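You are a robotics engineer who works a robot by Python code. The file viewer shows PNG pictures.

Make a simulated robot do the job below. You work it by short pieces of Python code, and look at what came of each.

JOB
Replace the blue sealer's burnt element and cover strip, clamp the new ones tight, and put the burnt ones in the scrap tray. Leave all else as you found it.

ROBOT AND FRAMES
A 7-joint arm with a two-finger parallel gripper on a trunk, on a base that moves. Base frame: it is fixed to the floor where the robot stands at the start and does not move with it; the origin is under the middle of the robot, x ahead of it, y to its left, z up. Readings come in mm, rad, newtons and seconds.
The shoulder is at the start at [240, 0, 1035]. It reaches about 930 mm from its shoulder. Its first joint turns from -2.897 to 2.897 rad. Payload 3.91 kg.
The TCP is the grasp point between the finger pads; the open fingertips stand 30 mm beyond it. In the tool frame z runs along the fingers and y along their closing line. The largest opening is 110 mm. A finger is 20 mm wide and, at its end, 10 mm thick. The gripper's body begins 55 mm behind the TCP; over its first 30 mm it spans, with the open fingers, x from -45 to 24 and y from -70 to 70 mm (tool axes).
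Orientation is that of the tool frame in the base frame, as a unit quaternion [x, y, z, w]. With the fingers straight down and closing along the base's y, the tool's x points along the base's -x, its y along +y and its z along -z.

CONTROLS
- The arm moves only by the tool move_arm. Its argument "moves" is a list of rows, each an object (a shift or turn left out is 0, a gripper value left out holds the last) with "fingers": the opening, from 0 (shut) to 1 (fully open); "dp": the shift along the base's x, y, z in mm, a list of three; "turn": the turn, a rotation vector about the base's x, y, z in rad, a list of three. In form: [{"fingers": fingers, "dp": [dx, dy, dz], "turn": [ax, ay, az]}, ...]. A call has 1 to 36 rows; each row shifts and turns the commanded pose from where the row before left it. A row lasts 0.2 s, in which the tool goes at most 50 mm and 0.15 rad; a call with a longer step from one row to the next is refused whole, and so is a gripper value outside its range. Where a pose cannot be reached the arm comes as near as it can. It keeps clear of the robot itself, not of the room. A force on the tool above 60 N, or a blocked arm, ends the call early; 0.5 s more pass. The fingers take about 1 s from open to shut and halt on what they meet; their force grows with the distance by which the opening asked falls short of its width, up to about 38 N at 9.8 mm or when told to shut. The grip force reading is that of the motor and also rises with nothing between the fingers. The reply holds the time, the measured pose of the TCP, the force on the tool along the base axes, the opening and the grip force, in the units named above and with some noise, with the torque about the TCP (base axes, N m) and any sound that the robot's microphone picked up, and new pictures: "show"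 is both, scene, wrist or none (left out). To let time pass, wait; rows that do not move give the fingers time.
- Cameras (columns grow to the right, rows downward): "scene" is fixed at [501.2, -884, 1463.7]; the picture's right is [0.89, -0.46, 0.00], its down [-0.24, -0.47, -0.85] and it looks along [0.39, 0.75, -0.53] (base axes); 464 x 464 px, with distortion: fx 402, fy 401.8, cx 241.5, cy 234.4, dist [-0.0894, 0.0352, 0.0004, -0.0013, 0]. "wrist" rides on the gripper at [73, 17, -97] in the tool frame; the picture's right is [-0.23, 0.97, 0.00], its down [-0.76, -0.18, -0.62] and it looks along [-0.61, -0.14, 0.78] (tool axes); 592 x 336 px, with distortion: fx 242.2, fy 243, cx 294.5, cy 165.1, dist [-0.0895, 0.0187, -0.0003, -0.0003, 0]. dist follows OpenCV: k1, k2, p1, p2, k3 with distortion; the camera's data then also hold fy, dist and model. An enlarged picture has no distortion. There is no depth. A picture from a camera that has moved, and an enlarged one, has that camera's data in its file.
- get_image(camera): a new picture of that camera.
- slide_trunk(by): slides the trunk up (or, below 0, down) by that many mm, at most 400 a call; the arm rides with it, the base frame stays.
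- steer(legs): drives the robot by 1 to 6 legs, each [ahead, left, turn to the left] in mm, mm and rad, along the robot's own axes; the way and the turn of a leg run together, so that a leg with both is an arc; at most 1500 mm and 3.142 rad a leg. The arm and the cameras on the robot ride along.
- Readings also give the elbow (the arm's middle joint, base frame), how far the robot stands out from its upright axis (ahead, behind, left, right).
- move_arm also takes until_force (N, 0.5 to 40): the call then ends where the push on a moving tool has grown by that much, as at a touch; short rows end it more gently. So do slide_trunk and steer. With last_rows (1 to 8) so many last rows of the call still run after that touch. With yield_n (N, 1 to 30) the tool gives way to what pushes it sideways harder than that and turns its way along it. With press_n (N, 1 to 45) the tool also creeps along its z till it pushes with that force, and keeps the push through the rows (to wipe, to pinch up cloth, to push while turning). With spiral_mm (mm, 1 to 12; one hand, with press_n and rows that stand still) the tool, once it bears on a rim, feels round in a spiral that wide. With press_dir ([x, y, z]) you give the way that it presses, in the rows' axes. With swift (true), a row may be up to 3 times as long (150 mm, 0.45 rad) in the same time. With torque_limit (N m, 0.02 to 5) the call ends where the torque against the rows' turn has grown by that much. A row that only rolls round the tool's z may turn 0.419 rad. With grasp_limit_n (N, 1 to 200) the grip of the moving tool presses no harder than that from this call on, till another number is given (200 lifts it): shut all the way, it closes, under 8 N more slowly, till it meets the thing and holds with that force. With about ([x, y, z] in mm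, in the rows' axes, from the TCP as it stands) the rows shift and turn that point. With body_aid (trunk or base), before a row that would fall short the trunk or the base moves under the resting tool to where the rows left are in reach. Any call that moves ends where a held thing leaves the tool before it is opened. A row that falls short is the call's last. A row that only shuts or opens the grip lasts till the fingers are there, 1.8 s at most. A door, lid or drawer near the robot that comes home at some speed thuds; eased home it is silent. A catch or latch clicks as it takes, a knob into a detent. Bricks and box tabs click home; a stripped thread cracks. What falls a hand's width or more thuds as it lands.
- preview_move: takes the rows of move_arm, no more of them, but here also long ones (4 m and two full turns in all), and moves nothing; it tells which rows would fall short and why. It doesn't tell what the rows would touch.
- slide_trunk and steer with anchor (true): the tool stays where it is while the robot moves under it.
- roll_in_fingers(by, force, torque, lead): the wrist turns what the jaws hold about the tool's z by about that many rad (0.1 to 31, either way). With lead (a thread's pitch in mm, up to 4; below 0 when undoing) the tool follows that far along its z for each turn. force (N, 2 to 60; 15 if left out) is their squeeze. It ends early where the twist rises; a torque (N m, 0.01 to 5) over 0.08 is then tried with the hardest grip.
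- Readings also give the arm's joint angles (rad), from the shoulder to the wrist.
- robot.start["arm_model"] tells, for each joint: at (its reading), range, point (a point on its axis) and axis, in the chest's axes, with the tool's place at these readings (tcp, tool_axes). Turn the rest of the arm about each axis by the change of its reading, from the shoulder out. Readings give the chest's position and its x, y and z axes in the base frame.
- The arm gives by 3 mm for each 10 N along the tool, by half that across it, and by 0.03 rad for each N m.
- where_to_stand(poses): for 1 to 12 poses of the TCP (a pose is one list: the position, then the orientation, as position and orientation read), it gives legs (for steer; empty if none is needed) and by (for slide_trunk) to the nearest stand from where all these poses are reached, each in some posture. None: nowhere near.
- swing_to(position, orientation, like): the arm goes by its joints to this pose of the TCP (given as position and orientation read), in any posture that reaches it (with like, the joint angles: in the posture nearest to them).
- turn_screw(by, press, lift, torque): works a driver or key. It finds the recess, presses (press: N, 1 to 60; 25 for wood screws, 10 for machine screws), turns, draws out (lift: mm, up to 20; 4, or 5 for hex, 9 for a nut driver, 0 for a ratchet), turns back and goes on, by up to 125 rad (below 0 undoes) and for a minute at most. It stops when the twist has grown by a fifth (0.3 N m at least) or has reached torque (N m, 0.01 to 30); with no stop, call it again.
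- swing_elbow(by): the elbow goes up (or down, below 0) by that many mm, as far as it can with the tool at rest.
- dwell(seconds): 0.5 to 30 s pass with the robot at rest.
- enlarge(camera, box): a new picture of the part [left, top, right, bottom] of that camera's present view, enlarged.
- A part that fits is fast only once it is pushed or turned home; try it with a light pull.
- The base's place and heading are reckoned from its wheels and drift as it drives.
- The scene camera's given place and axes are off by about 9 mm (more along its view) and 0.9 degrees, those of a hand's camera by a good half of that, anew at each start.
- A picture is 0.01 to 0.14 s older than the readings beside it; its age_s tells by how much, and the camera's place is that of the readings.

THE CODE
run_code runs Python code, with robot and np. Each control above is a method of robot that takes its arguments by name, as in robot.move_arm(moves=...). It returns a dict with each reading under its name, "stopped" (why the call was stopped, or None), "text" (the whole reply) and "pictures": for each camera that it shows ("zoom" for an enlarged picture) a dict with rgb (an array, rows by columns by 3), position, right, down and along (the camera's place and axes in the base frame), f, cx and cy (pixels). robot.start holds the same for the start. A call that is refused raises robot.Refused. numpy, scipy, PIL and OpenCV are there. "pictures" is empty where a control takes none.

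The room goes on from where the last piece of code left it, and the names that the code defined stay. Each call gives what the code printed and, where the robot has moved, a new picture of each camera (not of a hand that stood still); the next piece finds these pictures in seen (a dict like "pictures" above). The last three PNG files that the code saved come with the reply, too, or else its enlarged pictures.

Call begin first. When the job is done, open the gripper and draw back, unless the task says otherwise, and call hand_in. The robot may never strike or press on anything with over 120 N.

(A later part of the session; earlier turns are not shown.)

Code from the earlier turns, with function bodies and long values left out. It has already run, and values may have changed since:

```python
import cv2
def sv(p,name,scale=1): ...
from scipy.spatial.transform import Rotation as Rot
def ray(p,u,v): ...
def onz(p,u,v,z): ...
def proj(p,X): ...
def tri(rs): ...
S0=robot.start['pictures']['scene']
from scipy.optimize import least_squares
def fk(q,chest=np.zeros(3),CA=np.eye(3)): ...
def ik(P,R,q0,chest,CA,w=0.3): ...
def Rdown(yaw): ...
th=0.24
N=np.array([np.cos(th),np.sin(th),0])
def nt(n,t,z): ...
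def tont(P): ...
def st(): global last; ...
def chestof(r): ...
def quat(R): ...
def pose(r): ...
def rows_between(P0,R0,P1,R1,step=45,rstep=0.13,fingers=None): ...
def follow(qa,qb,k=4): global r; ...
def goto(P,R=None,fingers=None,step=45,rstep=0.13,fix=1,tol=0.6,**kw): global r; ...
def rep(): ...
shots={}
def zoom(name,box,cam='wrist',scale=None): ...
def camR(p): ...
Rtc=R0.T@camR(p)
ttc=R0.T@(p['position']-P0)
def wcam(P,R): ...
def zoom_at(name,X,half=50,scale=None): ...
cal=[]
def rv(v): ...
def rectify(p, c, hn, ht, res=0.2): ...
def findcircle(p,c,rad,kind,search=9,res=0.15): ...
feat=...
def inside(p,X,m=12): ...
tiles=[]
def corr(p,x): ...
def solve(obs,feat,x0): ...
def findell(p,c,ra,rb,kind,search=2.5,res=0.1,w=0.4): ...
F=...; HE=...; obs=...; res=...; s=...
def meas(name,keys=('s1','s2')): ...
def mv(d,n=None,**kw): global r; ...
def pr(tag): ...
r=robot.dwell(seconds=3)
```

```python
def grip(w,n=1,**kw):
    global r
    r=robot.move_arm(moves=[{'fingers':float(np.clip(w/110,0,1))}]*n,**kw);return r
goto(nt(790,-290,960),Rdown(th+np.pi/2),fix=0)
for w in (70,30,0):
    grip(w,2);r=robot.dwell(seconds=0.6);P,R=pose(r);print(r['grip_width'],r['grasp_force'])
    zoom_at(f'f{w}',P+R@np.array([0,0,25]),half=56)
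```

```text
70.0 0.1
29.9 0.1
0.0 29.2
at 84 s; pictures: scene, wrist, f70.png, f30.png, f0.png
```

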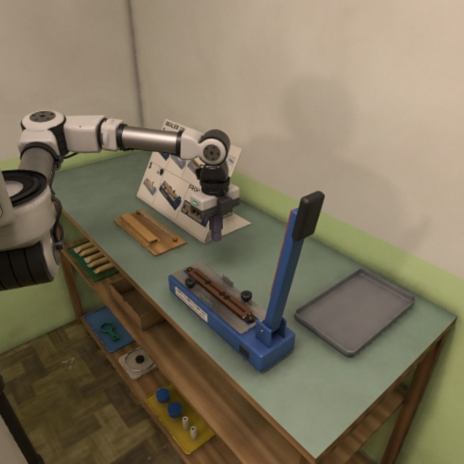

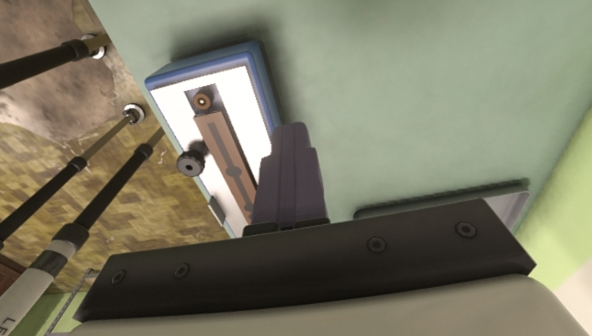

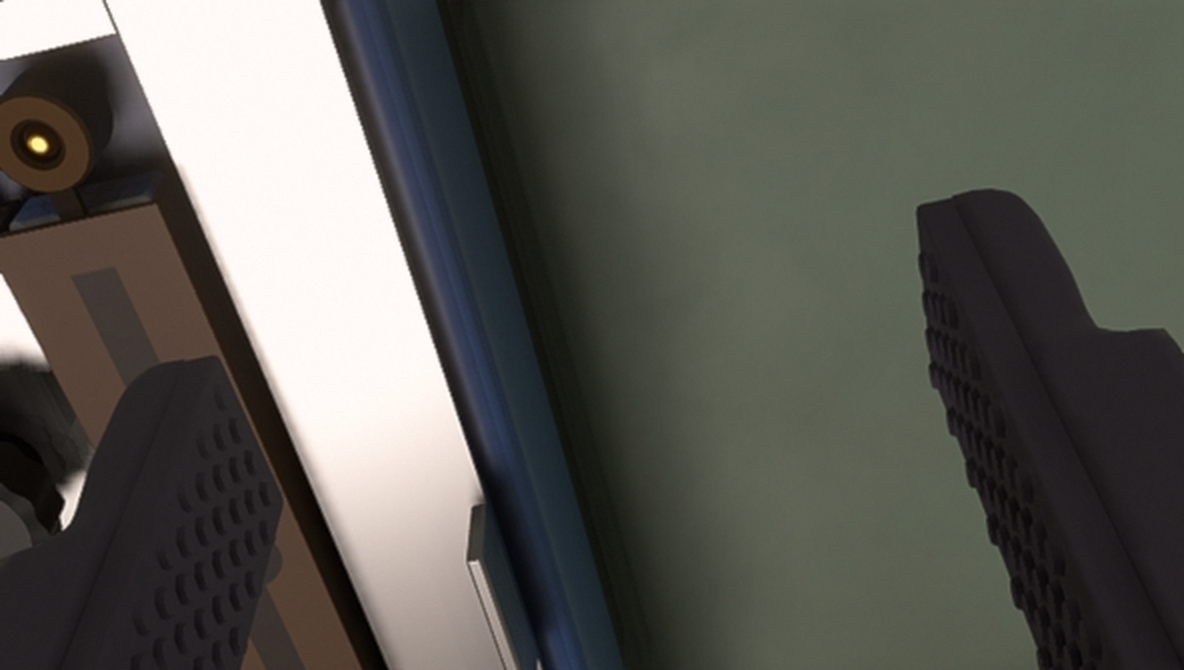

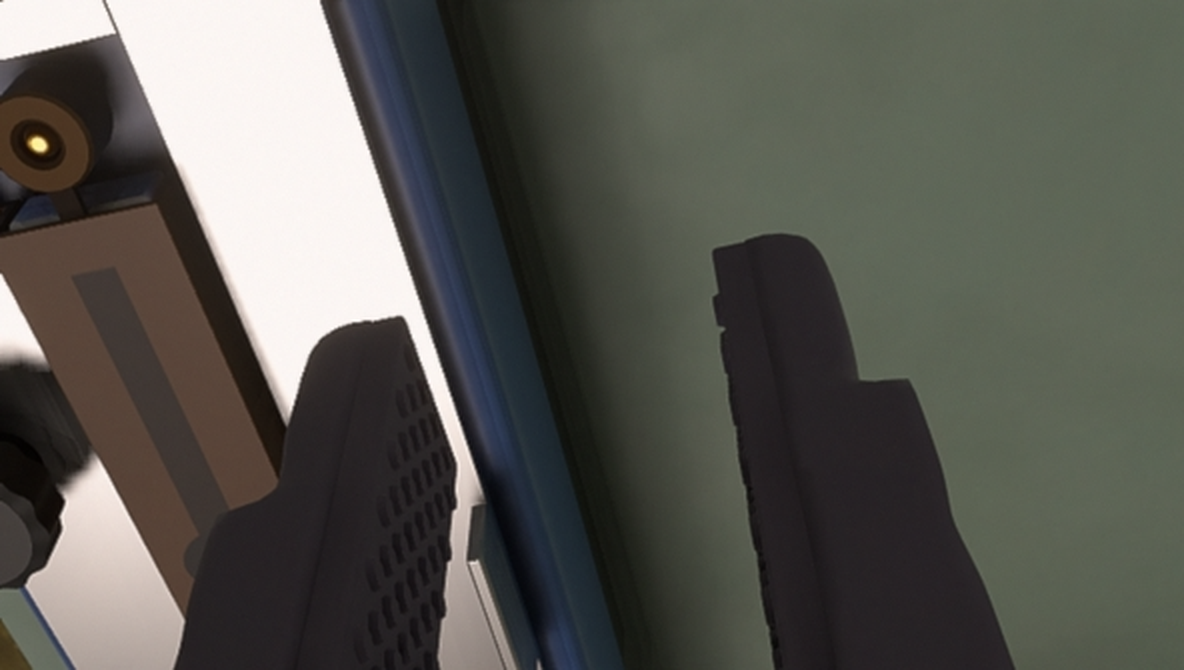

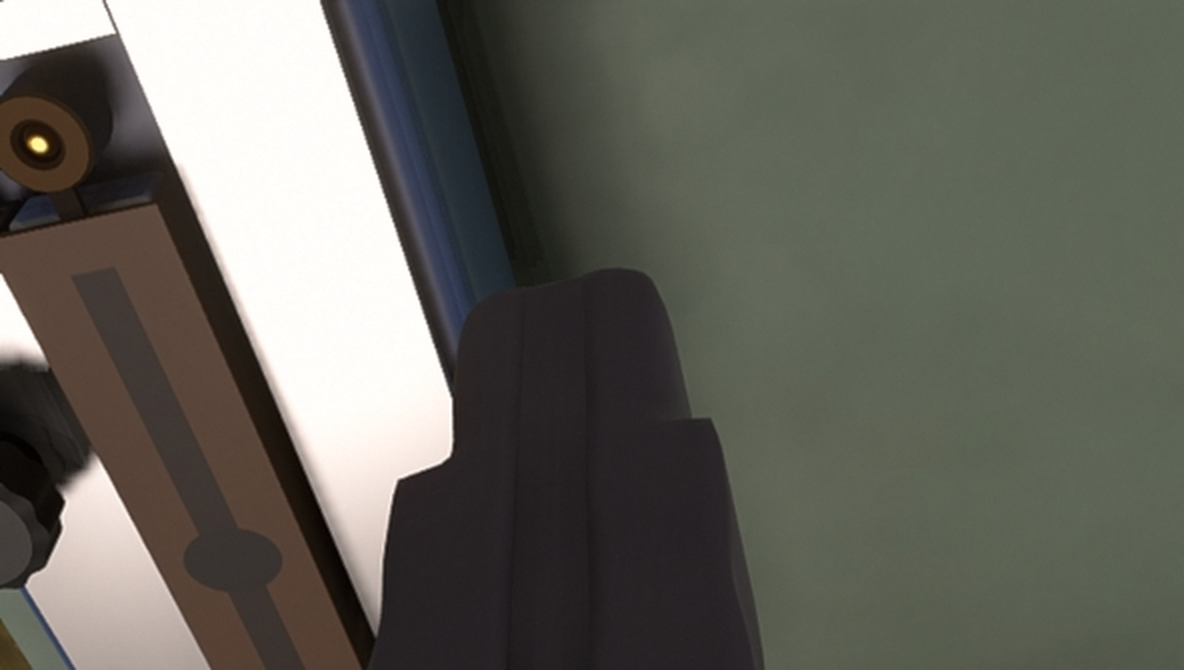

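```python
def toolcam(p,x=None):
    # camera of picture p in the tool frame
    q=dict(p);q['position']=ttc.copy();q['right'],q['down'],q['along']=Rtc.T
    return corr(q,HE if x is None else x)
# nominal mount, averaged over all stored views
Rs=[];ts=[]
for nm in cal:
    P,R=shots[nm]['tcp'];Rs.append(R.T@camR(shots[nm]));ts.append(R.T@(shots[nm]['position']-P))
Rtc=Rot.from_matrix(np.array(Rs)).mean().as_matrix();ttc=np.mean(ts,0);print(ttc,np.std(ts,0))
fobs=[('f70',217,356,1,-35),('f70',918,207,1,35),('f70',283,503,-1,-35),('f30',403,316,1,-15),('f30',713,250,1,15),('f30',456,470,-1,-15),
      ('d6',999,297,1,55),('d6',998,432,-1,55),('d6',139,482,1,-55),('d6',203,590,-1,-55)]
for x in (np.zeros(6),HE):
    print([ (onz(toolcam(shots[nm],x),u/2-.25,v/2-.25,30)[:2].round(1).tolist(),y) for nm,u,v,sx,y in fobs])
names=list(F)
def ff(x):
    he=x[:6];Fx=x[6:21].reshape(5,3);hw,zt_,dy=x[21:24];V=x[24:].reshape(-1,6);res=[]
    for nm,fn,uv,s in obs:
        v=V[cal.index(nm)];c=corr(shots[nm],he);P,R=shots[nm]['tcp'];wr=P-R[:,2]*205
        X=Fx[names.index(fn)];X=rv(v[:3])@(X-wr)+wr+v[3:]
        res+=list((proj(c,X)[0]-uv)/c['f']*np.linalg.norm(X-c['position'])/(0.12 if fn[0]=='s' else 0.3))
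    for nm,u,v,sx,y in fobs:
        c=toolcam(shots[nm],he);X=np.array([sx*hw,y+np.sign(y)*dy,zt_])
        res+=list((proj(c,X)[0]-[u/2-.25,v/2-.25])/c['f']*np.linalg.norm(X-c['position'])/0.2)
    return np.r_[res,(V[:,:3]/0.002).ravel(),(V[:,3:]/0.8).ravel(),he[:3]/0.01,he[3:]/4,(zt_-30)/0.5,dy/0.5]
x0=np.r_[HE,np.concatenate([nt(*F[k]) for k in names]),9,30,0,np.zeros(6*len(cal))]
s=least_squares(ff,x0,loss='soft_l1',x_scale='jac')
sd=np.sqrt(np.diag(np.linalg.inv(s.jac.T@s.jac)))
print(s.x[:6]*[1e3,1e3,1e3,1,1,1],sd[:6]*[1e3,1e3,1e3,1,1,1]);print([tont(a) for a in s.x[6:21].reshape(5,3)],s.x[21:24]);print(s.x[24:].reshape(-1,6)*[1e3,1e3,1e3,1,1,1])
print(s.fun[2*len(obs):2*len(obs)+20],np.sqrt((s.fun[:2*len(obs)]**2).mean()))
```

```text
[ 72.93  16.93 -97.81] [1.1  0.99 0.41]
[([4.6, -39.7], -35), ([4.9, 33.8], 35), ([-15.5, -40.0], -35), ([4.7, -19.1], -15), ([4.9, 13.4], 15), ([-15.5, -19.4], -15), ([5.2, 54.1], 55), ([-14.3, 54.0], 55), ([4.4, -61.0], -55), ([-15.3, -60.7], -55)]
[([9.4, -35.5], -35), ([9.8, 37.5], 35), ([-10.5, -35.7], -35), ([9.6, -15.1], -15), ([9.7, 17.2], 15), ([-10.5, -15.4], -15), ([10.1, 57.7], 55), ([-9.4, 57.7], 55), ([9.2, -56.6], -55), ([-10.3, -56.2], -55)]
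[14.01 13.68  7.41 -0.52 -2.68  0.33] [3.82 3.39 1.69 0.54 0.67 0.69]
[array([ 712.83, -349.14,  869.6 ]), array([ 712.23, -402.9 ,  869.64]), array([ 712.06, -418.91,  869.62]), array([ 679.08, -327.  ,  880.15]), array([ 745.63, -446.79,  881.07])] [ 9.61 29.86  0.83]
[[ 0.56  0.55 -0.17 -0.23  0.24  0.01]
 [-0.24  0.14 -0.36 -0.07 -0.15 -0.29]
 [ 0.54  0.17 -0.16 -0.12  0.39  0.23]
 [-0.24 -0.22  0.44  0.13 -0.16 -0.11]
 [-0.58  0.03  0.09 -0.02 -0.34 -0.58]
 [-1.3   0.72 -0.08 -0.23 -0.48  0.53]
 [ 1.65  0.44  0.93 -0.02  1.   -0.79]
 [ 0.25 -0.86 -0.12  0.33  0.09  0.47]
 [-0.06 -1.34 -0.3   0.81  0.08  0.3 ]
 [-1.77  0.33 -0.5  -0.32 -0.87  0.5 ]
 [-0.52 -0.76  0.95  0.56 -0.46  0.22]
 [ 1.45  0.95 -0.49 -0.62  1.01 -0.82]]
[-0.66  0.26 -0.19 -0.51 -0.28 -0.47 -0.15  0.21 -0.23 -0.02  0.32 -1.39 -0.09  0.32  0.36  0.58  1.54 -0.44 -0.15  1.12] 0.4496201520498638
at 84 s; pictures: none, as the robot has not moved
```

```python
for nm,V in zip(cal,s.x[24:].reshape(-1,6)):
    P,R=shots[nm]['tcp'];p=shots[nm]
    print(nm,p['position']-(P+R@ttc),1e3*Rot.from_matrix(camR(p)@(R@Rtc).T).as_rotvec(),' fit',V[3:],V[:3]*1e3)
print(r['text'])
z=robot.enlarge(camera='wrist',box=[200,100,400,200]);print(z['text'],z['taken'] if 'taken' in z else '', {k:v for k,v in z['pictures']['zoom'].items() if k!='rgb'})
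g=robot.get_image(camera='wrist');print({k:v for k,v in g['pictures']['wrist'].items() if k!='rgb'})
P,R=pose(r);print(P+R@np.array([73,17,-97]))
```

```text
c0 [-0.05  0.12 -0.28] [-0.92 -0.38 -0.89]  fit [-0.23  0.24  0.01] [ 0.56  0.55 -0.17]
c1 [ 0.49  0.8  -0.45] [ 1.04  0.56 -1.07]  fit [-0.07 -0.15 -0.29] [-0.24  0.14 -0.36]
c2 [-0.82  1.98  0.39] [-0.31 -0.66  0.59]  fit [-0.12  0.39  0.23] [ 0.54  0.17 -0.16]
c3 [ 1.18 -0.16 -0.08] [ 2.06  1.61 -0.98]  fit [ 0.13 -0.16 -0.11] [-0.24 -0.22  0.44]
c4 [-0.42 -0.01  0.18] [-0.49 -0.12  0.6 ]  fit [-0.02 -0.34 -0.58] [-0.58  0.03  0.09]
d0 [-0.04 -0.96  0.61] [-2.99 -0.67 -0.69]  fit [-0.23 -0.48  0.53] [-1.3   0.72 -0.08]
d1 [ 0.26  1.45 -0.62] [-0.85  1.39  1.77]  fit [-0.02  1.   -0.79] [1.65 0.44 0.93]
d2 [0.08 0.51 0.65] [ 0.01 -1.59  0.22]  fit [0.33 0.09 0.47] [ 0.25 -0.86 -0.12]
d3 [ 1.71 -0.43  0.  ] [0.47 0.4  2.17]  fit [0.81 0.08 0.3 ] [-0.06 -1.34 -0.3 ]
d4 [ 0.84 -1.33  0.83] [ 1.93  1.38 -2.93]  fit [-0.32 -0.87  0.5 ] [-1.77  0.33 -0.5 ]
d5 [ 1.48 -1.56 -0.51] [ 1.48 -0.61  0.48]  fit [ 0.56 -0.46  0.22] [-0.52 -0.76  0.95]
d6 [-0.92  2.03 -0.41] [-1.43  0.25  0.95]  fit [-0.62  1.01 -0.82] [ 1.45  0.95 -0.49]
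time: 83.7
position: [833.8, -94.6, 958.7]
orientation: [0.617, 0.787, -0.001, -0.003]
contact_force: [-0.5, -0.7, 0.1]
mean force: [-0.07, -0.32, 0.12]
ft_torque: [0.0, 0.03, 0.01]
grip_width: 0.0
grasp_force: 29.2
joint angles: [-1.203, 1.768, 1.588, 2.007, 1.396, 1.477, -2.379]
elbow: [514.7, 70.0, 1194.8]
trunk travel left (down, up): [-639.0, 43.0]
robot x, y, heading: [194.7, -328.2, 0.226]
stands out: [732.0, 340.0, 390.0, 340.0]
chest position: [330.5, -297.5, 1124.1]
chest axes: [[0.9742, 0.2256, 0.0], [-0.2256, 0.9742, 0.0], [0.0, 0.0, 1.0]]
2.90 times; it has an f, cx and cy of its own  {'position': array([ 833.3,  -19.7, 1057.7]), 'right': array([ 1.  ,  0.01, -0.  ]), 'down': array([ 0.01, -0.78,  0.62]), 'along': array([ 0.  , -0.62, -0.78]), 'f': 701.3, 'cx': 279.0, 'cy': 212.0, 'age_s': 0.038}
{'position': array([ 833.3,  -19.7, 1057.7]), 'right': array([ 1.  ,  0.01, -0.  ]), 'down': array([ 0.01, -0.78,  0.62]), 'along': array([ 0.  , -0.62, -0.78]), 'f': 242.2, 'cx': 294.5, 'cy': 165.1, 'fy': 243.0, 'dist': array([-0.09,  0.02, -0.  , -0.  ,  0.  ]), 'model': 'radial', 'age_s': 0.038}
[ 833.46  -19.86 1055.86]
at 84 s; pictures: 139_zoom.png
```

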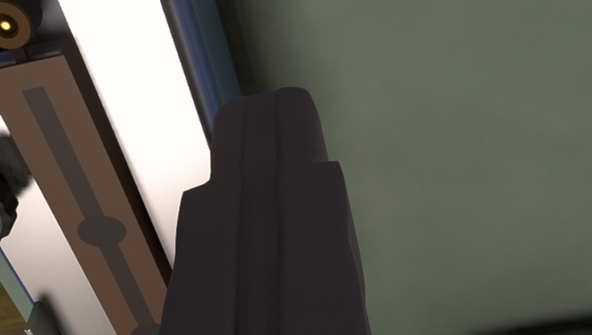

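```python
def fromtcp(p):
    P,R=p['tcp'];p['position']=P+R@ttc;p['right'],p['down'],p['along']=(R@Rtc).T
for nm,p in shots.items():
    if p['cam']=='wrist':fromtcp(p)
HE2,F2,res,s2=solve(obs,{k:(v,) for k,v in F.items()},HE);print(HE2*[1000,1000,1000,1,1,1],F2,np.sqrt((res**2).mean()))
s=least_squares(ff,x0,loss='soft_l1',x_scale='jac')
sd=np.sqrt(np.diag(np.linalg.inv(s.jac.T@s.jac)))
print(s.x[:6]*[1e3,1e3,1e3,1,1,1],sd[:6]*[1e3,1e3,1e3,1,1,1]);print([tont(a) for a in s.x[6:21].reshape(5,3)],s.x[21:24]);print(s.x[24:].reshape(-1,6)*[1e3,1e3,1e3,1,1,1])
print(s.fun[2*len(obs):2*len(obs)+20],np.sqrt((s.fun[:2*len(obs)]**2).mean()))
```

```text
[10.11  6.34 12.7   0.66 -2.74 -1.11] {'s1': array([ 712.42, -349.38,  869.85]), 's2': array([ 711.37, -403.43,  870.15]), 's3': array([ 711.22, -419.27,  870.29]), 'k1': array([ 678.55, -326.88,  880.27]), 'k2': array([ 744.71, -448.01,  881.42])} 0.5590844117234512
[13.46 11.57  7.3  -0.18 -2.76  0.41] [3.68 3.34 1.65 0.54 0.65 0.7 ]
[array([ 712.4 , -349.22,  869.29]), array([ 711.76, -403.05,  869.31]), array([ 711.61, -419.05,  869.32]), array([ 678.66, -327.04,  879.91]), array([ 745.16, -446.97,  880.76])] [ 9.59 29.84  0.81]
[[ 0.56  0.12  0.05 -0.02  0.26  0.09]
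 [-1.25  0.3   0.03 -0.15 -0.8   0.1 ]
 [-1.2  -0.84  0.02  0.43 -0.61 -0.13]
 [-0.15  0.42  0.61 -0.21 -0.12 -0.21]
 [-0.14 -1.04  0.14  0.55 -0.1  -0.48]
 [ 1.09  0.56  0.09 -0.18  0.48  0.09]
 [ 0.8  -0.05  0.11  0.13  0.44 -0.38]
 [ 0.04 -0.29 -0.27  0.13 -0.07  0.02]
 [ 0.32  0.3  -0.81 -0.18  0.36  0.32]
 [-0.6   0.25  0.23 -0.32 -0.02  0.52]
 [ 0.42  0.79  0.27 -0.31  0.32  0.7 ]
 [-0.17 -0.3  -0.75  0.24 -0.33 -0.58]]
[-0.73  0.31 -0.31 -0.54 -0.27 -0.52 -0.26  0.24 -0.47  0.01  0.31 -1.43 -0.02  0.21  0.55  0.5   1.57 -0.37 -0.06  1.05] 0.46046905883961364
at 84 s; pictures: none, as the robot has not moved
```

```python
HE=np.array([.0137,.0126,.00735,-0.35,-2.72,0.37])
def avgcam(p):
    P,R=p['tcp'];p['position']=0.5*(p['position']+P+R@ttc)
    p['right'],p['down'],p['along']=Rot.from_matrix(np.array([camR(p),R@Rtc])).mean().as_matrix().T
def zoom(name,box,cam='wrist',scale=None,save=True):
    z=robot.enlarge(camera=cam,box=[int(b) for b in box]);p=z['pictures']['zoom'];p['cam']=cam;p['tcp']=pose(r)
    if cam=='wrist':
        avgcam(p);p=corr(p,HE);p['corr']=True
    shots[name]=p
    if save:sv(p,name+'.png',scale or 2)
    return p
def zoom_at(name,X,half=50,scale=None,save=True):
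    c=corr(wcam(*pose(r)),HE);u,v=proj(c,X)[0]
    hw=half*592/336
    u=np.clip(u,hw,592-hw);v=np.clip(v,half,336-half)
    return zoom(name,[u-hw,v-half,u+hw,v+half],scale=scale,save=save)
def top(p,c,hn,ht,res=0.15,grid=10,name=None,gain=1.0,marks=()):
    im,ns,ts=rectify(p,c,hn,ht,res)
    im=np.clip(255*(im/255.)**(1/gain),0,255).astype(np.uint8);ov=im.copy()
    for a in np.arange(np.ceil(ns[0]/grid)*grid,ns[-1],grid):
        x=int(round((a-ns[0])/res));cv2.line(ov,(x,0),(x,len(ts)),(0,255,255),1);cv2.putText(im,str(int(a)),(x+2,12),0,0.4,(0,255,0),1)
    for a in np.arange(np.ceil(ts[-1]/grid)*grid,ts[0],grid):
        y=int(round((ts[0]-a)/res));cv2.line(ov,(0,y),(len(ns),y),(0,255,255),1);cv2.putText(im,str(int(a)),(2,y-2),0,0.4,(0,255,0),1)
    im=cv2.addWeighted(im,0.75,ov,0.25,0)
    for m in marks:
        cv2.circle(im,(int(round((m[0]-ns[0])/res)),int(round((ts[0]-m[1])/res))),max(2,int(round(m[2]/res))),(255,0,0),1)
    if name:sv(im,name+'.png')
    return im
grip(110,2)
YS=th+np.pi/2-0.0113
goto(nt(712,-300,960),Rdown(YS),fix=0);r=robot.dwell(seconds=0.5);rep()
pL=zoom_at('sL',nt(712,-310,865),half=75)
goto(nt(712,-450,960),Rdown(YS),fix=0);r=robot.dwell(seconds=0.5);rep()
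pR=zoom_at('sR',nt(712,-470,865),half=75)
sv(np.hstack([top(pL,(712,-310,857),55,65,gain=1.3),top(pR,(712,-470,857),55,65,gain=1.3)]),'t.png')
```

```text
ntz [ 713.21 -297.97  960.6 ] yaw-th 1.5505 zaxis [    2.    -6. -1000.] F [-0.9 -0.3 -0.8] w 109.8 g 0.1 q [-1.347, 1.787, 1.548, 2.258, 1.388, 1.447, -2.468] elb [ 468.37  -35.14 1203.6 ] None
ntz [ 709.24 -449.68  960.2 ] yaw-th 1.5662 zaxis [    3.     2. -1000.] F [ 0.92 -0.02 -0.1 ] w 109.8 g 0.2 q [-0.935, 1.813, 1.564, 2.264, 1.379, 1.424, -2.89] elb [ 584.84 -109.46 1213.4 ] None
at 89 s; pictures: scene, wrist, sL.png, sR.png, t.png
```

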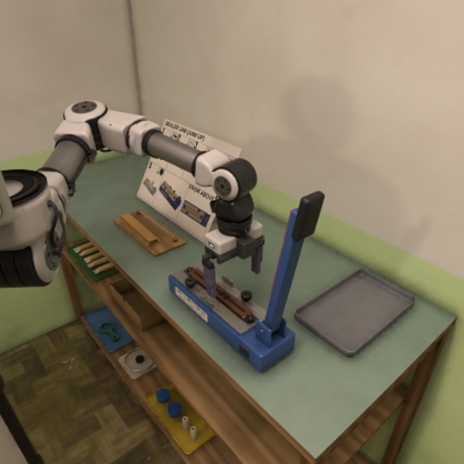

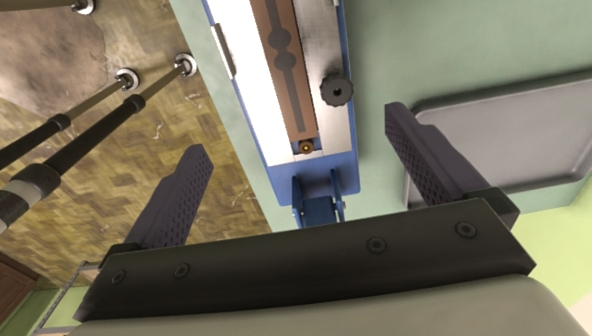

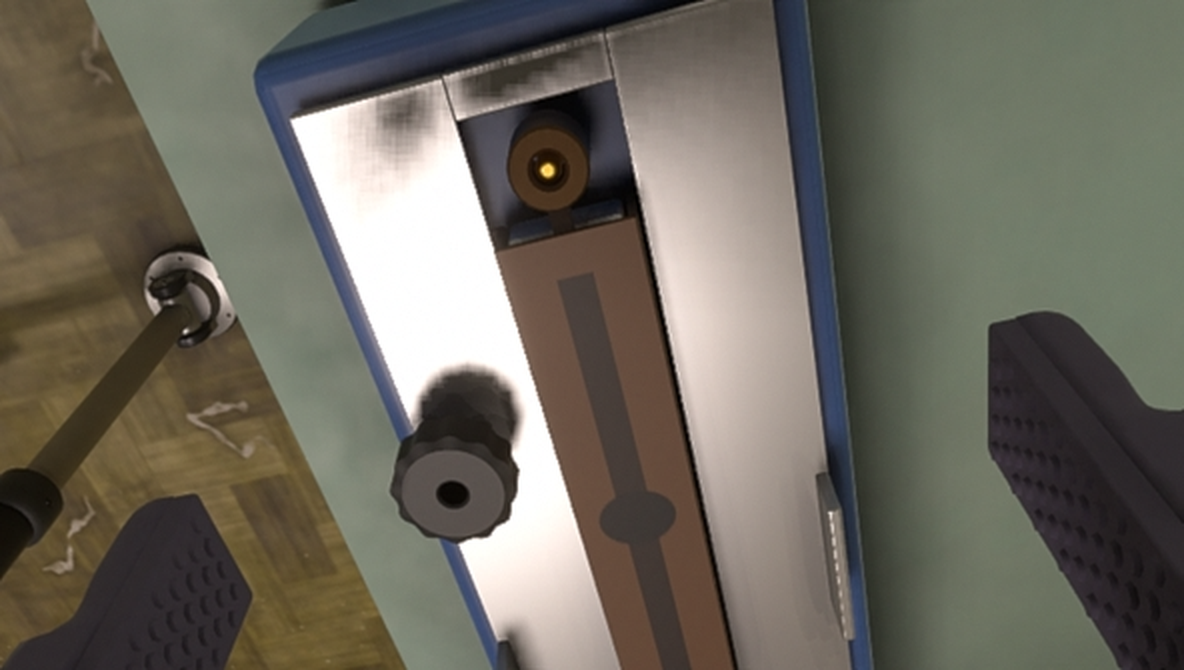

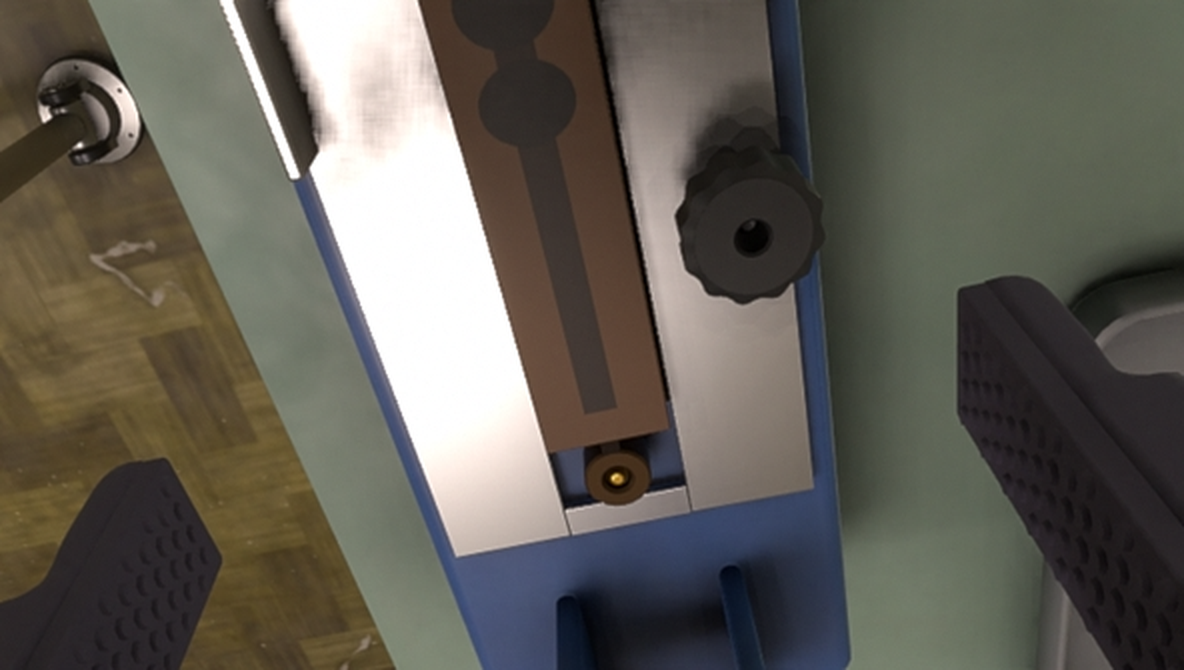

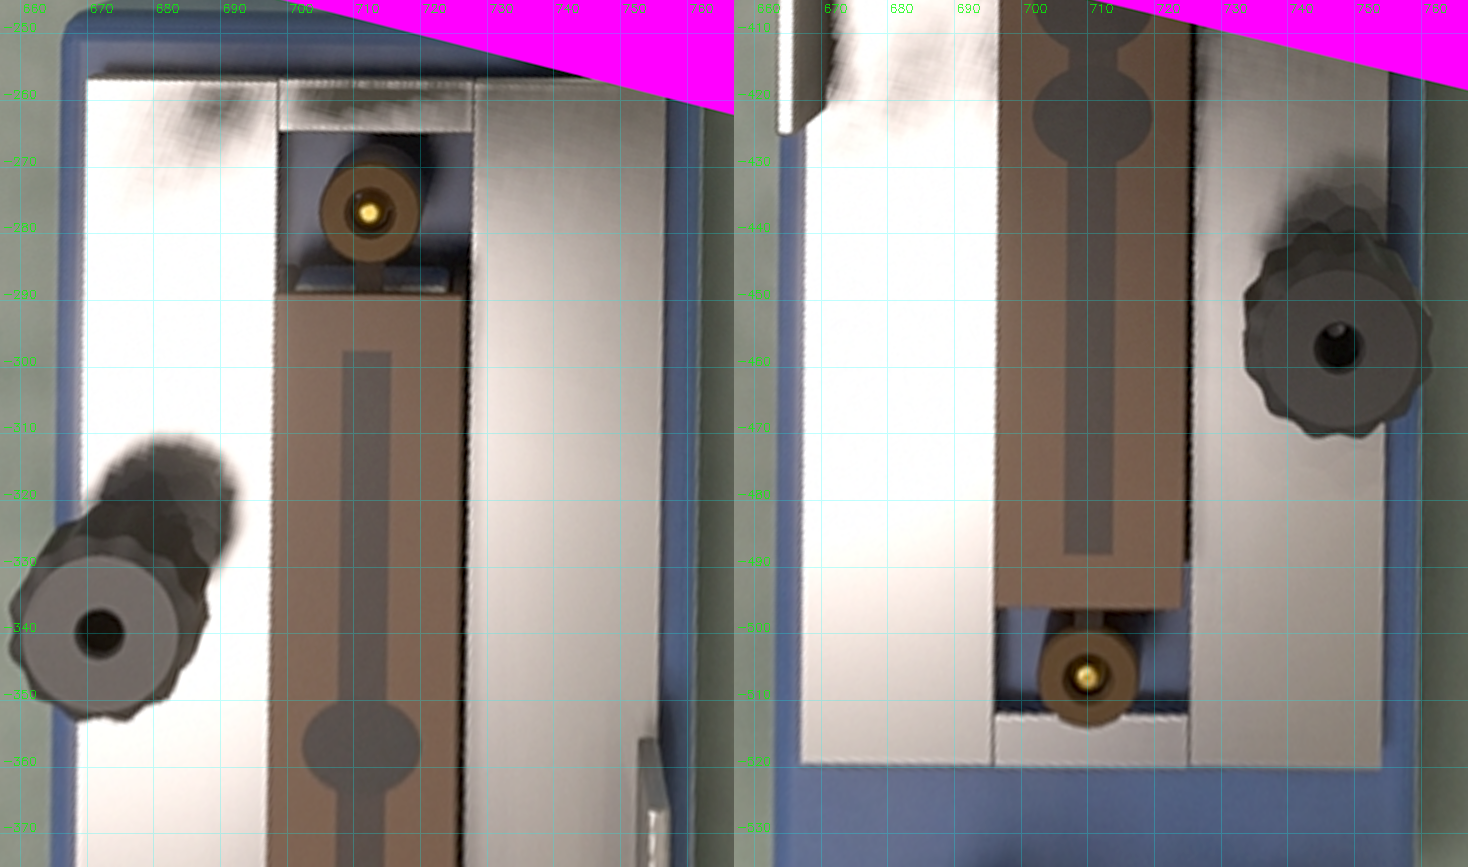

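```python
def onn(p,u,v,n):
    o,d=ray(p,u,v);return tont(o+d*(n-o@N)/(d@N))
for u,v in [(273,280),(290,210),(264,325),(298,200)]:print('arm',onn(S0,u,v,698))
print('card top',[onn(S0,u,v,n) for u,v in [(243,148)] for n in (900,930,960)])
goto(nt(712,-250,980),Rdown(YS),fix=0)
goto(nt(750,20,960),Rdown(th+np.pi/2),fix=0);r=robot.dwell(seconds=0.5);rep()
b0=zoom_at('b0',nt(755,-10,810),half=100)
goto(nt(750,130,960),Rdown(th+np.pi/2),fix=0);r=robot.dwell(seconds=0.5);rep()
b1=zoom_at('b1',nt(755,70,810),half=100)
```

```text
arm [ 698.   -579.16 1002.55]
arm [ 698.   -607.81 1160.12]
arm [ 698.   -561.09  874.87]
arm [ 698.   -622.47 1183.54]
card top [array([ 900.  , -263.42, 1119.52]), array([ 930.  , -229.04, 1102.95]), array([ 960.  , -194.65, 1086.39])]
ntz [750.62  16.45 963.7 ] yaw-th 1.5646 zaxis [    2.     1. -1000.] F [-0.78  0.19  0.7 ] w 109.8 g 0.2 q [-1.573, 1.705, 1.595, 1.581, 1.44, 1.545, -1.581] elb [ 392.07  -11.22 1173.7 ] None
ntz [749.86 130.29 957.5 ] yaw-th 1.5718 zaxis [   -5.     3. -1000.] F [0.24 0.56 0.  ] w 109.8 g 0.0 q [-1.492, 1.679, 1.62, 1.168, 1.456, 1.574, -1.257] elb [ 417.72  -17.91 1160.3 ] None
at 94 s; pictures: scene, wrist, b0.png, b1.png
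```

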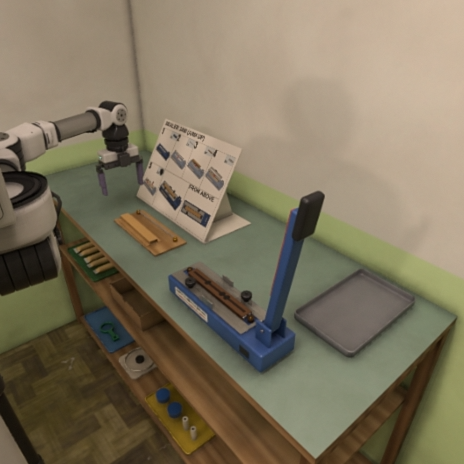

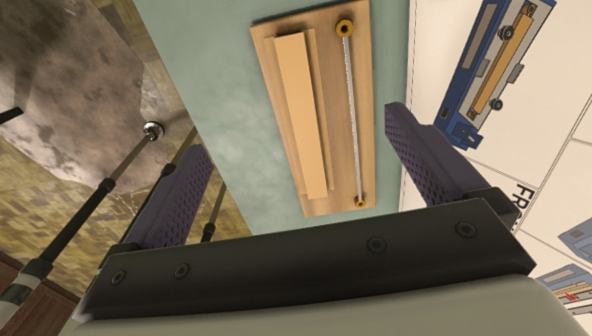

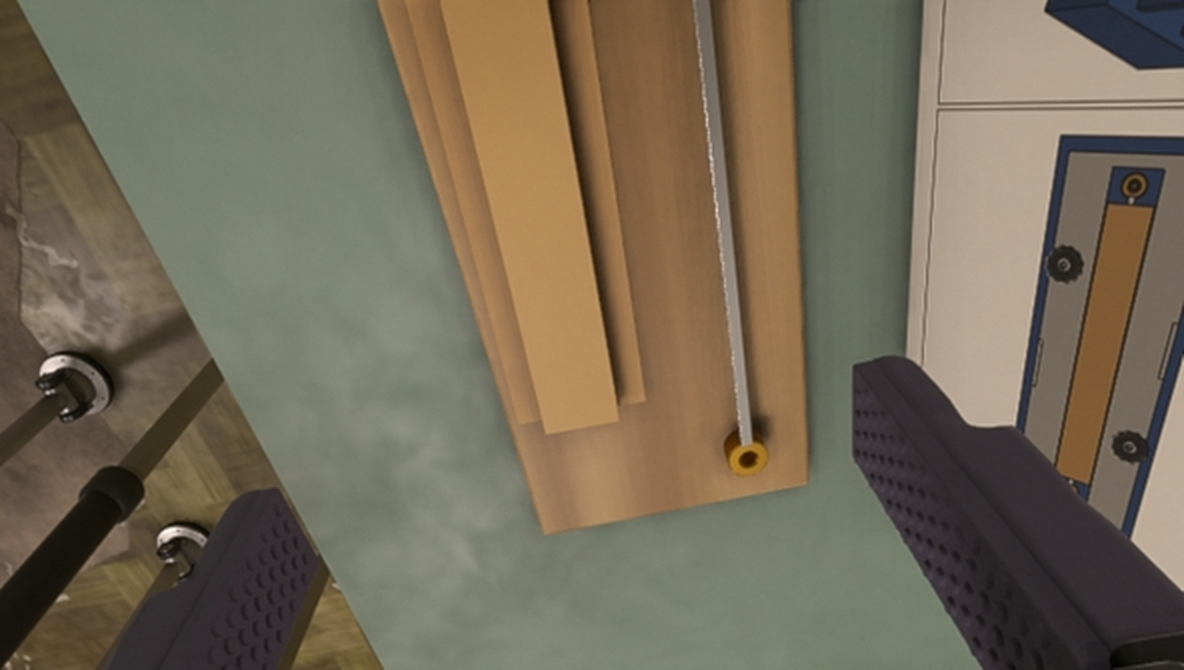

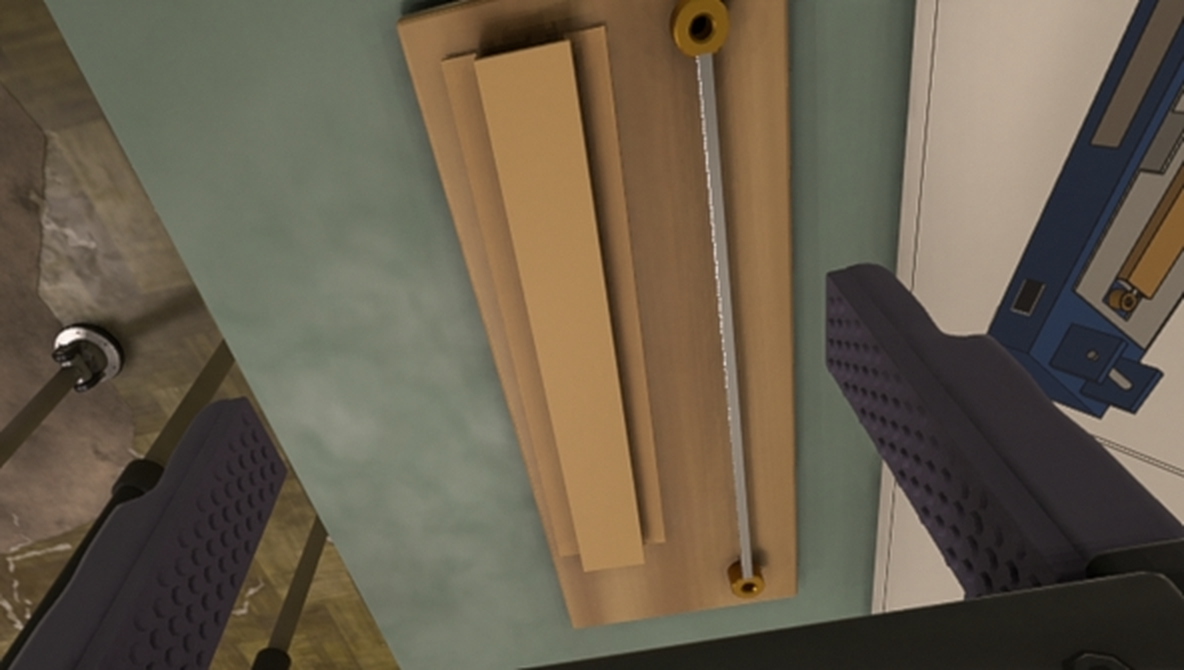

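```python
def ry(p,u,v,s=2):return ray(p,(u+.5)/s-.5,(v+.5)/s-.5)
def oz(p,u,v,z,s=2):return tont(onz(p,(u+.5)/s-.5,(v+.5)/s-.5,z))
for nm,(a,b) in dict(eyeR=((747,458),(747,585)),st1=((545,434),(584,571)),st2=((619,421),(644,564)),fl=((645,402),(665,542)),bd1=((545,533),(575,628)),bd2=((807,484),(797,596))).items():
    X,e=tri([ry(b0,*a),ry(b1,*b)]);print(nm,tont(X),round(e[0],2))
goto(nt(730,-180,960),Rdown(th+np.pi/2),fix=0)
grip(0,2)
goto(nt(730,-180,850),Rdown(th+np.pi/2),fix=0);rep()
mv((0,0,-36),n=18,until_force=3);print(r['text']);rep()
r=robot.dwell(seconds=0.6);rep()
mv((0,0,100));rep()
```

```text
eyeR [803.48 -63.94 815.81] 0.3
st1 [733.19 -34.14 819.35] 0.07
st2 [759.88 -34.86 820.44] 0.34
fl [770.42 -36.13 807.92] 0.13
bd1 [719.37 -86.04 806.13] 0.22
bd2 [827.5  -87.79 806.41] 0.04
ntz [ 732.19 -182.16  853.9 ] yaw-th 1.5718 zaxis [    8.    -7. -1000.] F [0.33 0.95 0.7 ] w 0.0 g 28.0 q [-1.491, 1.614, 1.766, 2.072, 1.627, 1.372, -2.166] elb [ 416.8   -13.67 1130.3 ] None
time: 102.0
position: [756.3, -2.4, 829.8]
orientation: [0.617, 0.787, 0.001, 0.004]
contact_force: [-0.5, 0.5, 1.6]
ft_torque: [0.0, 0.02, -0.05]
grip_width: 0.0
grasp_force: 28.1
joint angles: [-1.478, 1.587, 1.813, 2.054, 1.674, 1.344, -2.169]
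elbow: [414.7, 87.9, 1116.1]
joints allow a turn about the tool's z of: [5.061, -0.873]
trunk travel left (down, up): [-636.0, 47.0]
robot x, y, heading: [194.6, -328.2, 0.226]
stands out: [676.0, 340.0, 422.0, 340.0]
chest position: [331.1, -297.0, 1121.2]
chest axes: [[0.9742, 0.2256, 0.0001], [-0.2256, 0.9742, 0.0], [-0.0001, 0.0, 1.0]]
stopped in row 13: the force on the tool changed by as much as was asked; the commanded pose now lies on the row's line, as far along as the tool got
ntz [ 734.05 -182.11  829.8 ] yaw-th 1.5718 zaxis [    7.    -5. -1000.] F [-0.37  0.6   1.6 ] w 0.0 g 28.1 q [-1.478, 1.587, 1.813, 2.054, 1.674, 1.344, -2.169] elb [ 423.71  -13.19 1116.1 ] stopped in row 13: the force on the tool changed by as much as was asked; the commanded pose now lies on the row's line, as far along as the tool got
ntz [ 733.62 -183.03  830.1 ] yaw-th 1.5718 zaxis [    7.    -5. -1000.] F [-0.36 -1.04  0.6 ] w 0.0 g 28.2 q [-1.48, 1.587, 1.813, 2.058, 1.674, 1.344, -2.171] elb [ 422.53  -11.26 1115.6 ] None
ntz [ 733.33 -182.96  932.4 ] yaw-th 1.5718 zaxis [    7.    -5. -1000.] F [ 0.39  0.32 -1.6 ] w 0.0 g 28.2 q [-1.506, 1.717, 1.614, 2.082, 1.466, 1.454, -2.15] elb [ 413.08  -16.26 1169.4 ] None
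at 104 s; pictures: scene, wrist
```

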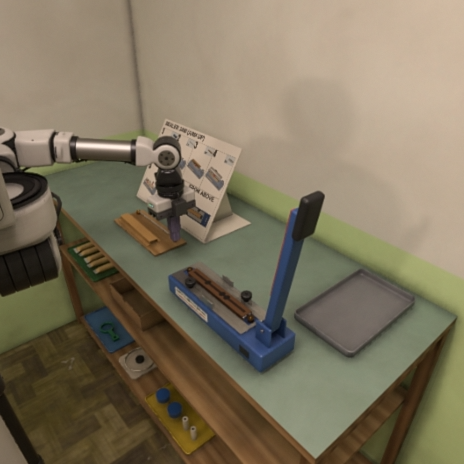

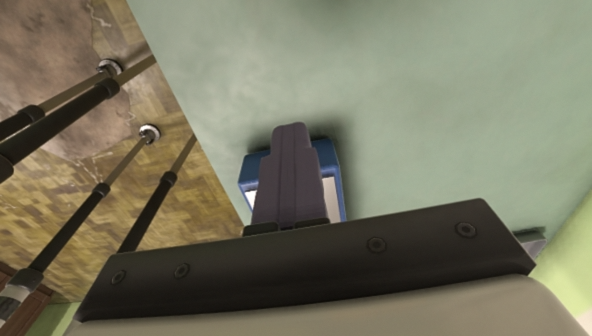

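```python
CP,CR=pose(r)
def sync(g=1.0):
    global CP,CR
    P,R=pose(r);CP=CP+g*(P-CP);CR=rv(g*Rot.from_matrix(R@CR.T).as_rotvec())@CR
def go(P=None,R=None,fingers=None,step=40,rstep=0.12,settle=True,**kw):
    global r,CP,CR
    P=CP.copy() if P is None else np.array(P,float);R=CR.copy() if R is None else R
    rows=rows_between(CP,CR,P,R,step,rstep,fingers)
    while rows:
        r=robot.move_arm(moves=rows[:36],**kw);rows=rows[36:]
        if r['stopped'] or 'out of reach' in r['text']:
            print('STOP',r['stopped'], '' if r['stopped'] else r['text']);r0=r;sync();return False
    CP,CR=P,R
    if settle:r=robot.dwell(seconds=0.5)
    return True
def gor(d,**kw):return go(CP+nt(*d),**kw)
def err():
    P,R=pose(r);return tont(P-CP),tont(Rot.from_matrix(R@CR.T).as_rotvec())*1e3
grip(45,2)
K1=np.array([678.7,-327.0,880.2]);K2=np.array([745.2,-447.0,880.2])
for i,P in enumerate([(720,-250,950),(700,-300,960),(679,-327,960),(679,-327,940),(679,-327,925)]):
    go(nt(*P),Rdown(YS));print(err());sync(1/(i+2))
rep()
p=zoom_at('k',nt(*K1),half=40)
X,sc=findell(p,K1,3.1,3.1,'dark',search=4);print(tont(X),sc)
```

```text
(array([-0.94,  0.32, -1.5 ]), array([4.39, 0.87, 3.86]))
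(array([ 0.47, -0.41, -1.5 ]), array([ 2.81, -0.35, -3.32]))
(array([1.66, 0.34, 0.8 ]), array([ 4.03, -1.94, -6.14]))
(array([ 0.17, -1.14,  1.  ]), array([ 0.  ,  0.  , -6.14]))
(array([0.81, 0.24, 0.4 ]), array([ 0.  ,  0.  , -6.14]))
ntz [ 679.81 -326.76  925.4 ] yaw-th 1.5534 zaxis [    0.     0. -1000.] F [-0.65 -0.15 -0.1 ] w 44.3 g 0.0 q [-1.326, 1.752, 1.618, 2.384, 1.48, 1.41, -2.613] elb [ 475.92  -36.68 1186.7 ] None
[ 678.9 -326.4  880.2] 1.1500720977783203
at 111 s; pictures: scene, wrist, k.png
```

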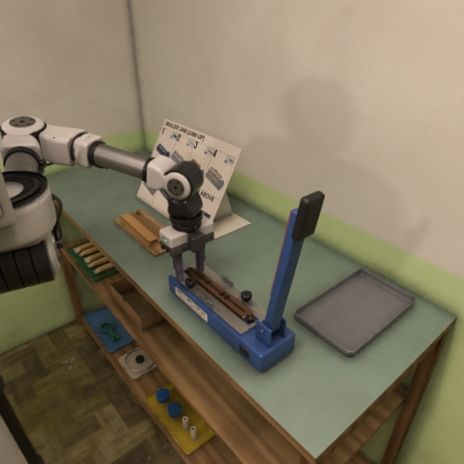

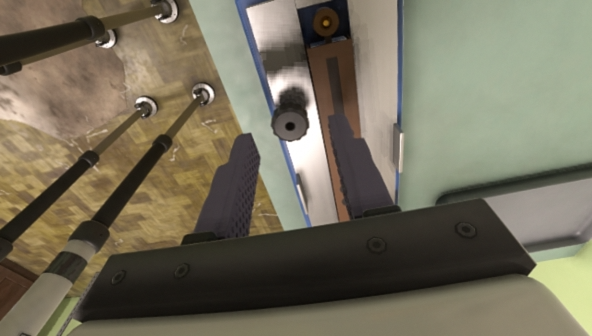

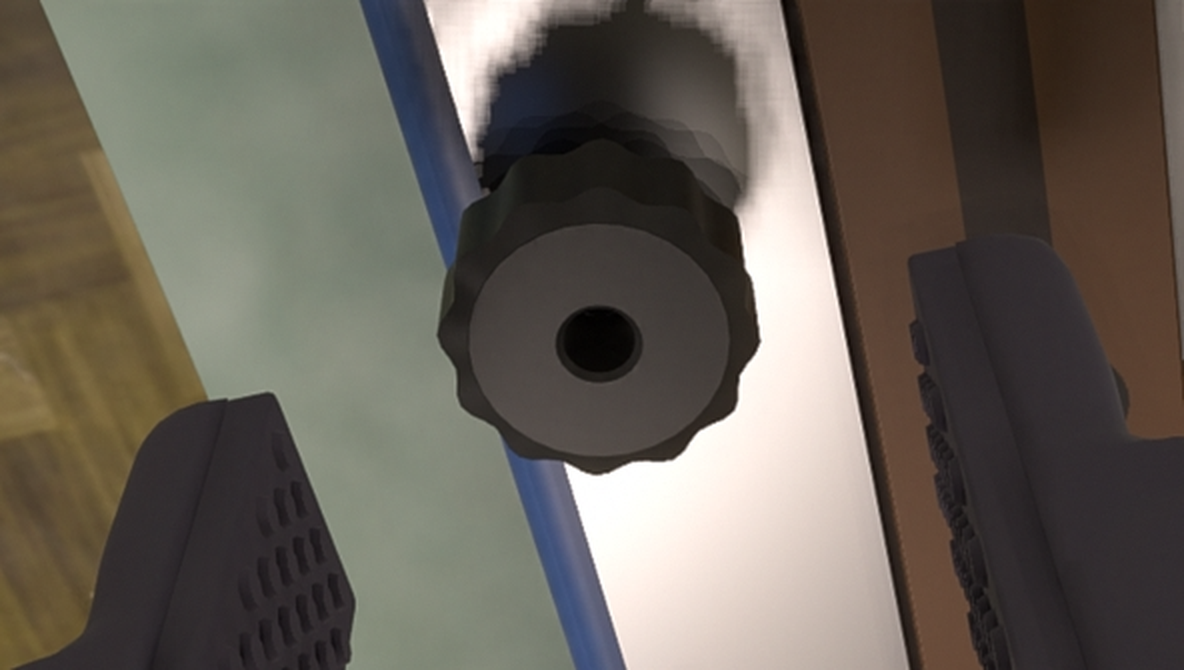

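```python
def knob_off(K,search=4,save=True,name='k'):
    # knob centre minus tool axis (n,t), from the wrist camera only
    p=zoom_at(name,nt(*K),half=40,save=save)
    X,sc=findell(p,K,10.3,10.3,'bright',search=search,w=0.3);X2,sc2=findell(p,K,3.3,3.3,'dark',search=search)
    c=toolcam(p,HE)
    o,d=ray(c,*proj(p,X2)[0]);P,R=pose(r)
    zt_=(P[2]-K[2])
    xt=o+d*(zt_-o[2])/d[2]
    off=tont(R@np.array([xt[0],xt[1],0]))
    print('knob',tont(X),round(sc,2),tont(X2),round(sc2,2),'tool xy',xt[:2],'off nt',off[:2])
    return off
go(nt(678.5,-326.7,920),Rdown(th-0.3));rep()
off=knob_off(K1)
```

```text
ntz [ 677.34 -326.36  916.6 ] yaw-th -0.3 zaxis [    0.     0. -1000.] F [-0.12  0.34 -0.4 ] w 44.3 g 0.0 q [-1.333, 1.696, 1.6, 2.389, 1.506, 1.459, -0.764] elb [ 475.2   -28.68 1159.2 ] None
knob [ 681.  -328.   880.2] 0.04 [ 678.7 -327.   880.2] 0.55 tool xy [1.39 0.4 ] off nt [ 1.21 -0.79]
at 115 s; pictures: scene, wrist, k.png
```

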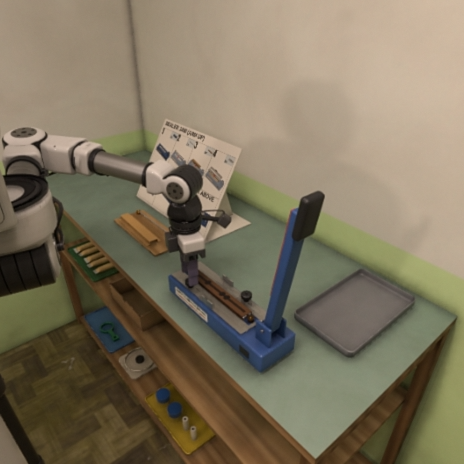

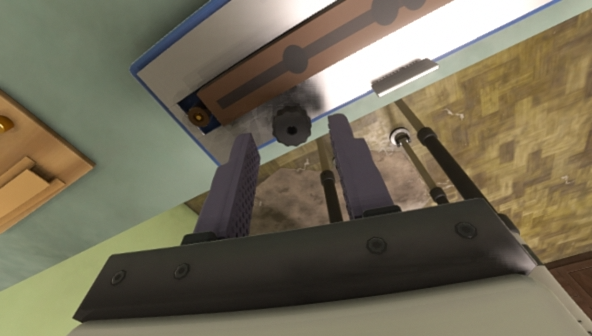

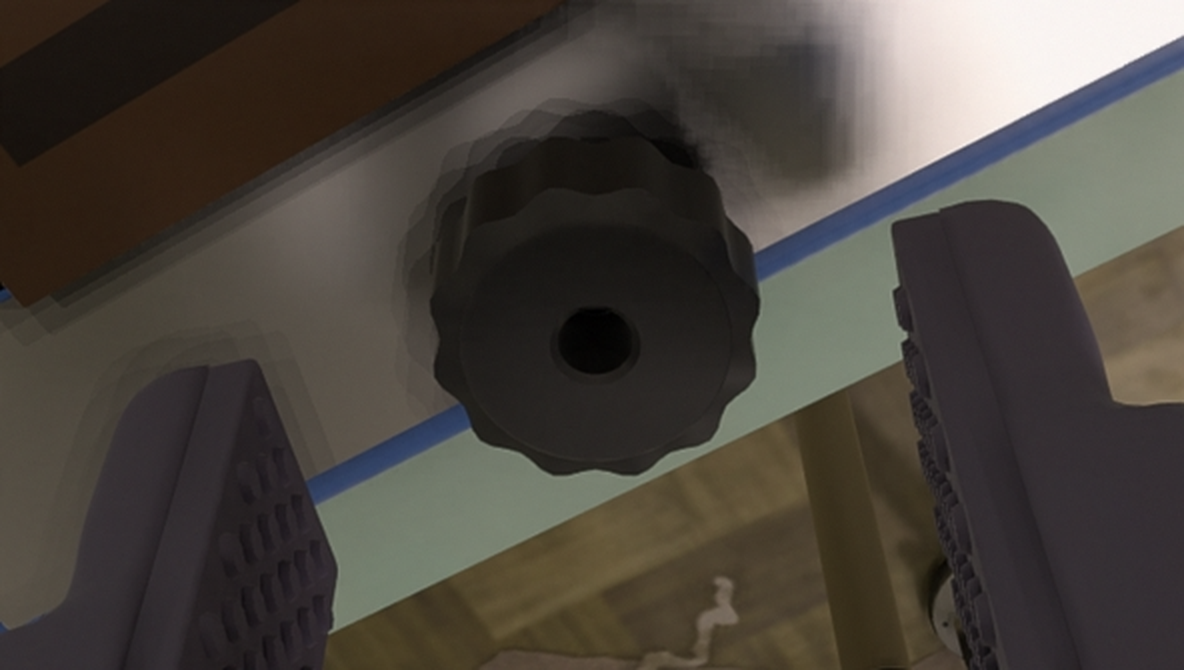

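```python
def place(P,R=None,tol=0.6,it=3,rtol=0.004,verbose=False,**kw):
    # closed loop on the reading
    global CP,CR
    P=np.array(P,float);R=CR.copy() if R is None else R
    if not go(P,R,**kw):return False
    for i in range(it):
        Pm,Rm=pose(r);e=Pm-P;er=Rot.from_matrix(Rm@R.T).as_rotvec()
        if verbose:print('  err',tont(e),tont(er)*1e3)
        if np.linalg.norm(e)<tol and np.linalg.norm(er)<rtol:break
        CP=P+0.7*e;CR=rv(0.7*er)@R
        if not go(P,R):return False
    return True
place(nt(678.7,-327,913),Rdown(th-0.3),verbose=True)
place(nt(678.7,-327,902.3),Rdown(th-0.3),step=4,verbose=True);rep()
off=knob_off(K1)
```

```text
err [ 0.31 -0.08  0.1 ] [0.   0.   0.02]
  err [-1.23 -1.35 -1.8 ] [0.   0.   0.02]
  err [0.02 1.23 0.6 ] [0.   0.   0.02]
  err [ 1.8  -0.34 -1.  ] [0.   0.   0.02]
ntz [ 678.22 -327.4   902.4 ] yaw-th -0.3 zaxis [    1.     2. -1000.] F [ 0.02  0.1  -1.8 ] w 44.3 g 0.0 q [-1.325, 1.681, 1.663, 2.389, 1.562, 1.429, -0.773] elb [ 478.9   -30.82 1157.5 ] None
knob [ 681.2 -328.1  880.2] 0.03 [ 678.8 -326.8  880.2] 0.56 tool xy [ 0.45 -0.22] off nt [0.5  0.08]
at 121 s; pictures: scene, wrist, k.png
```

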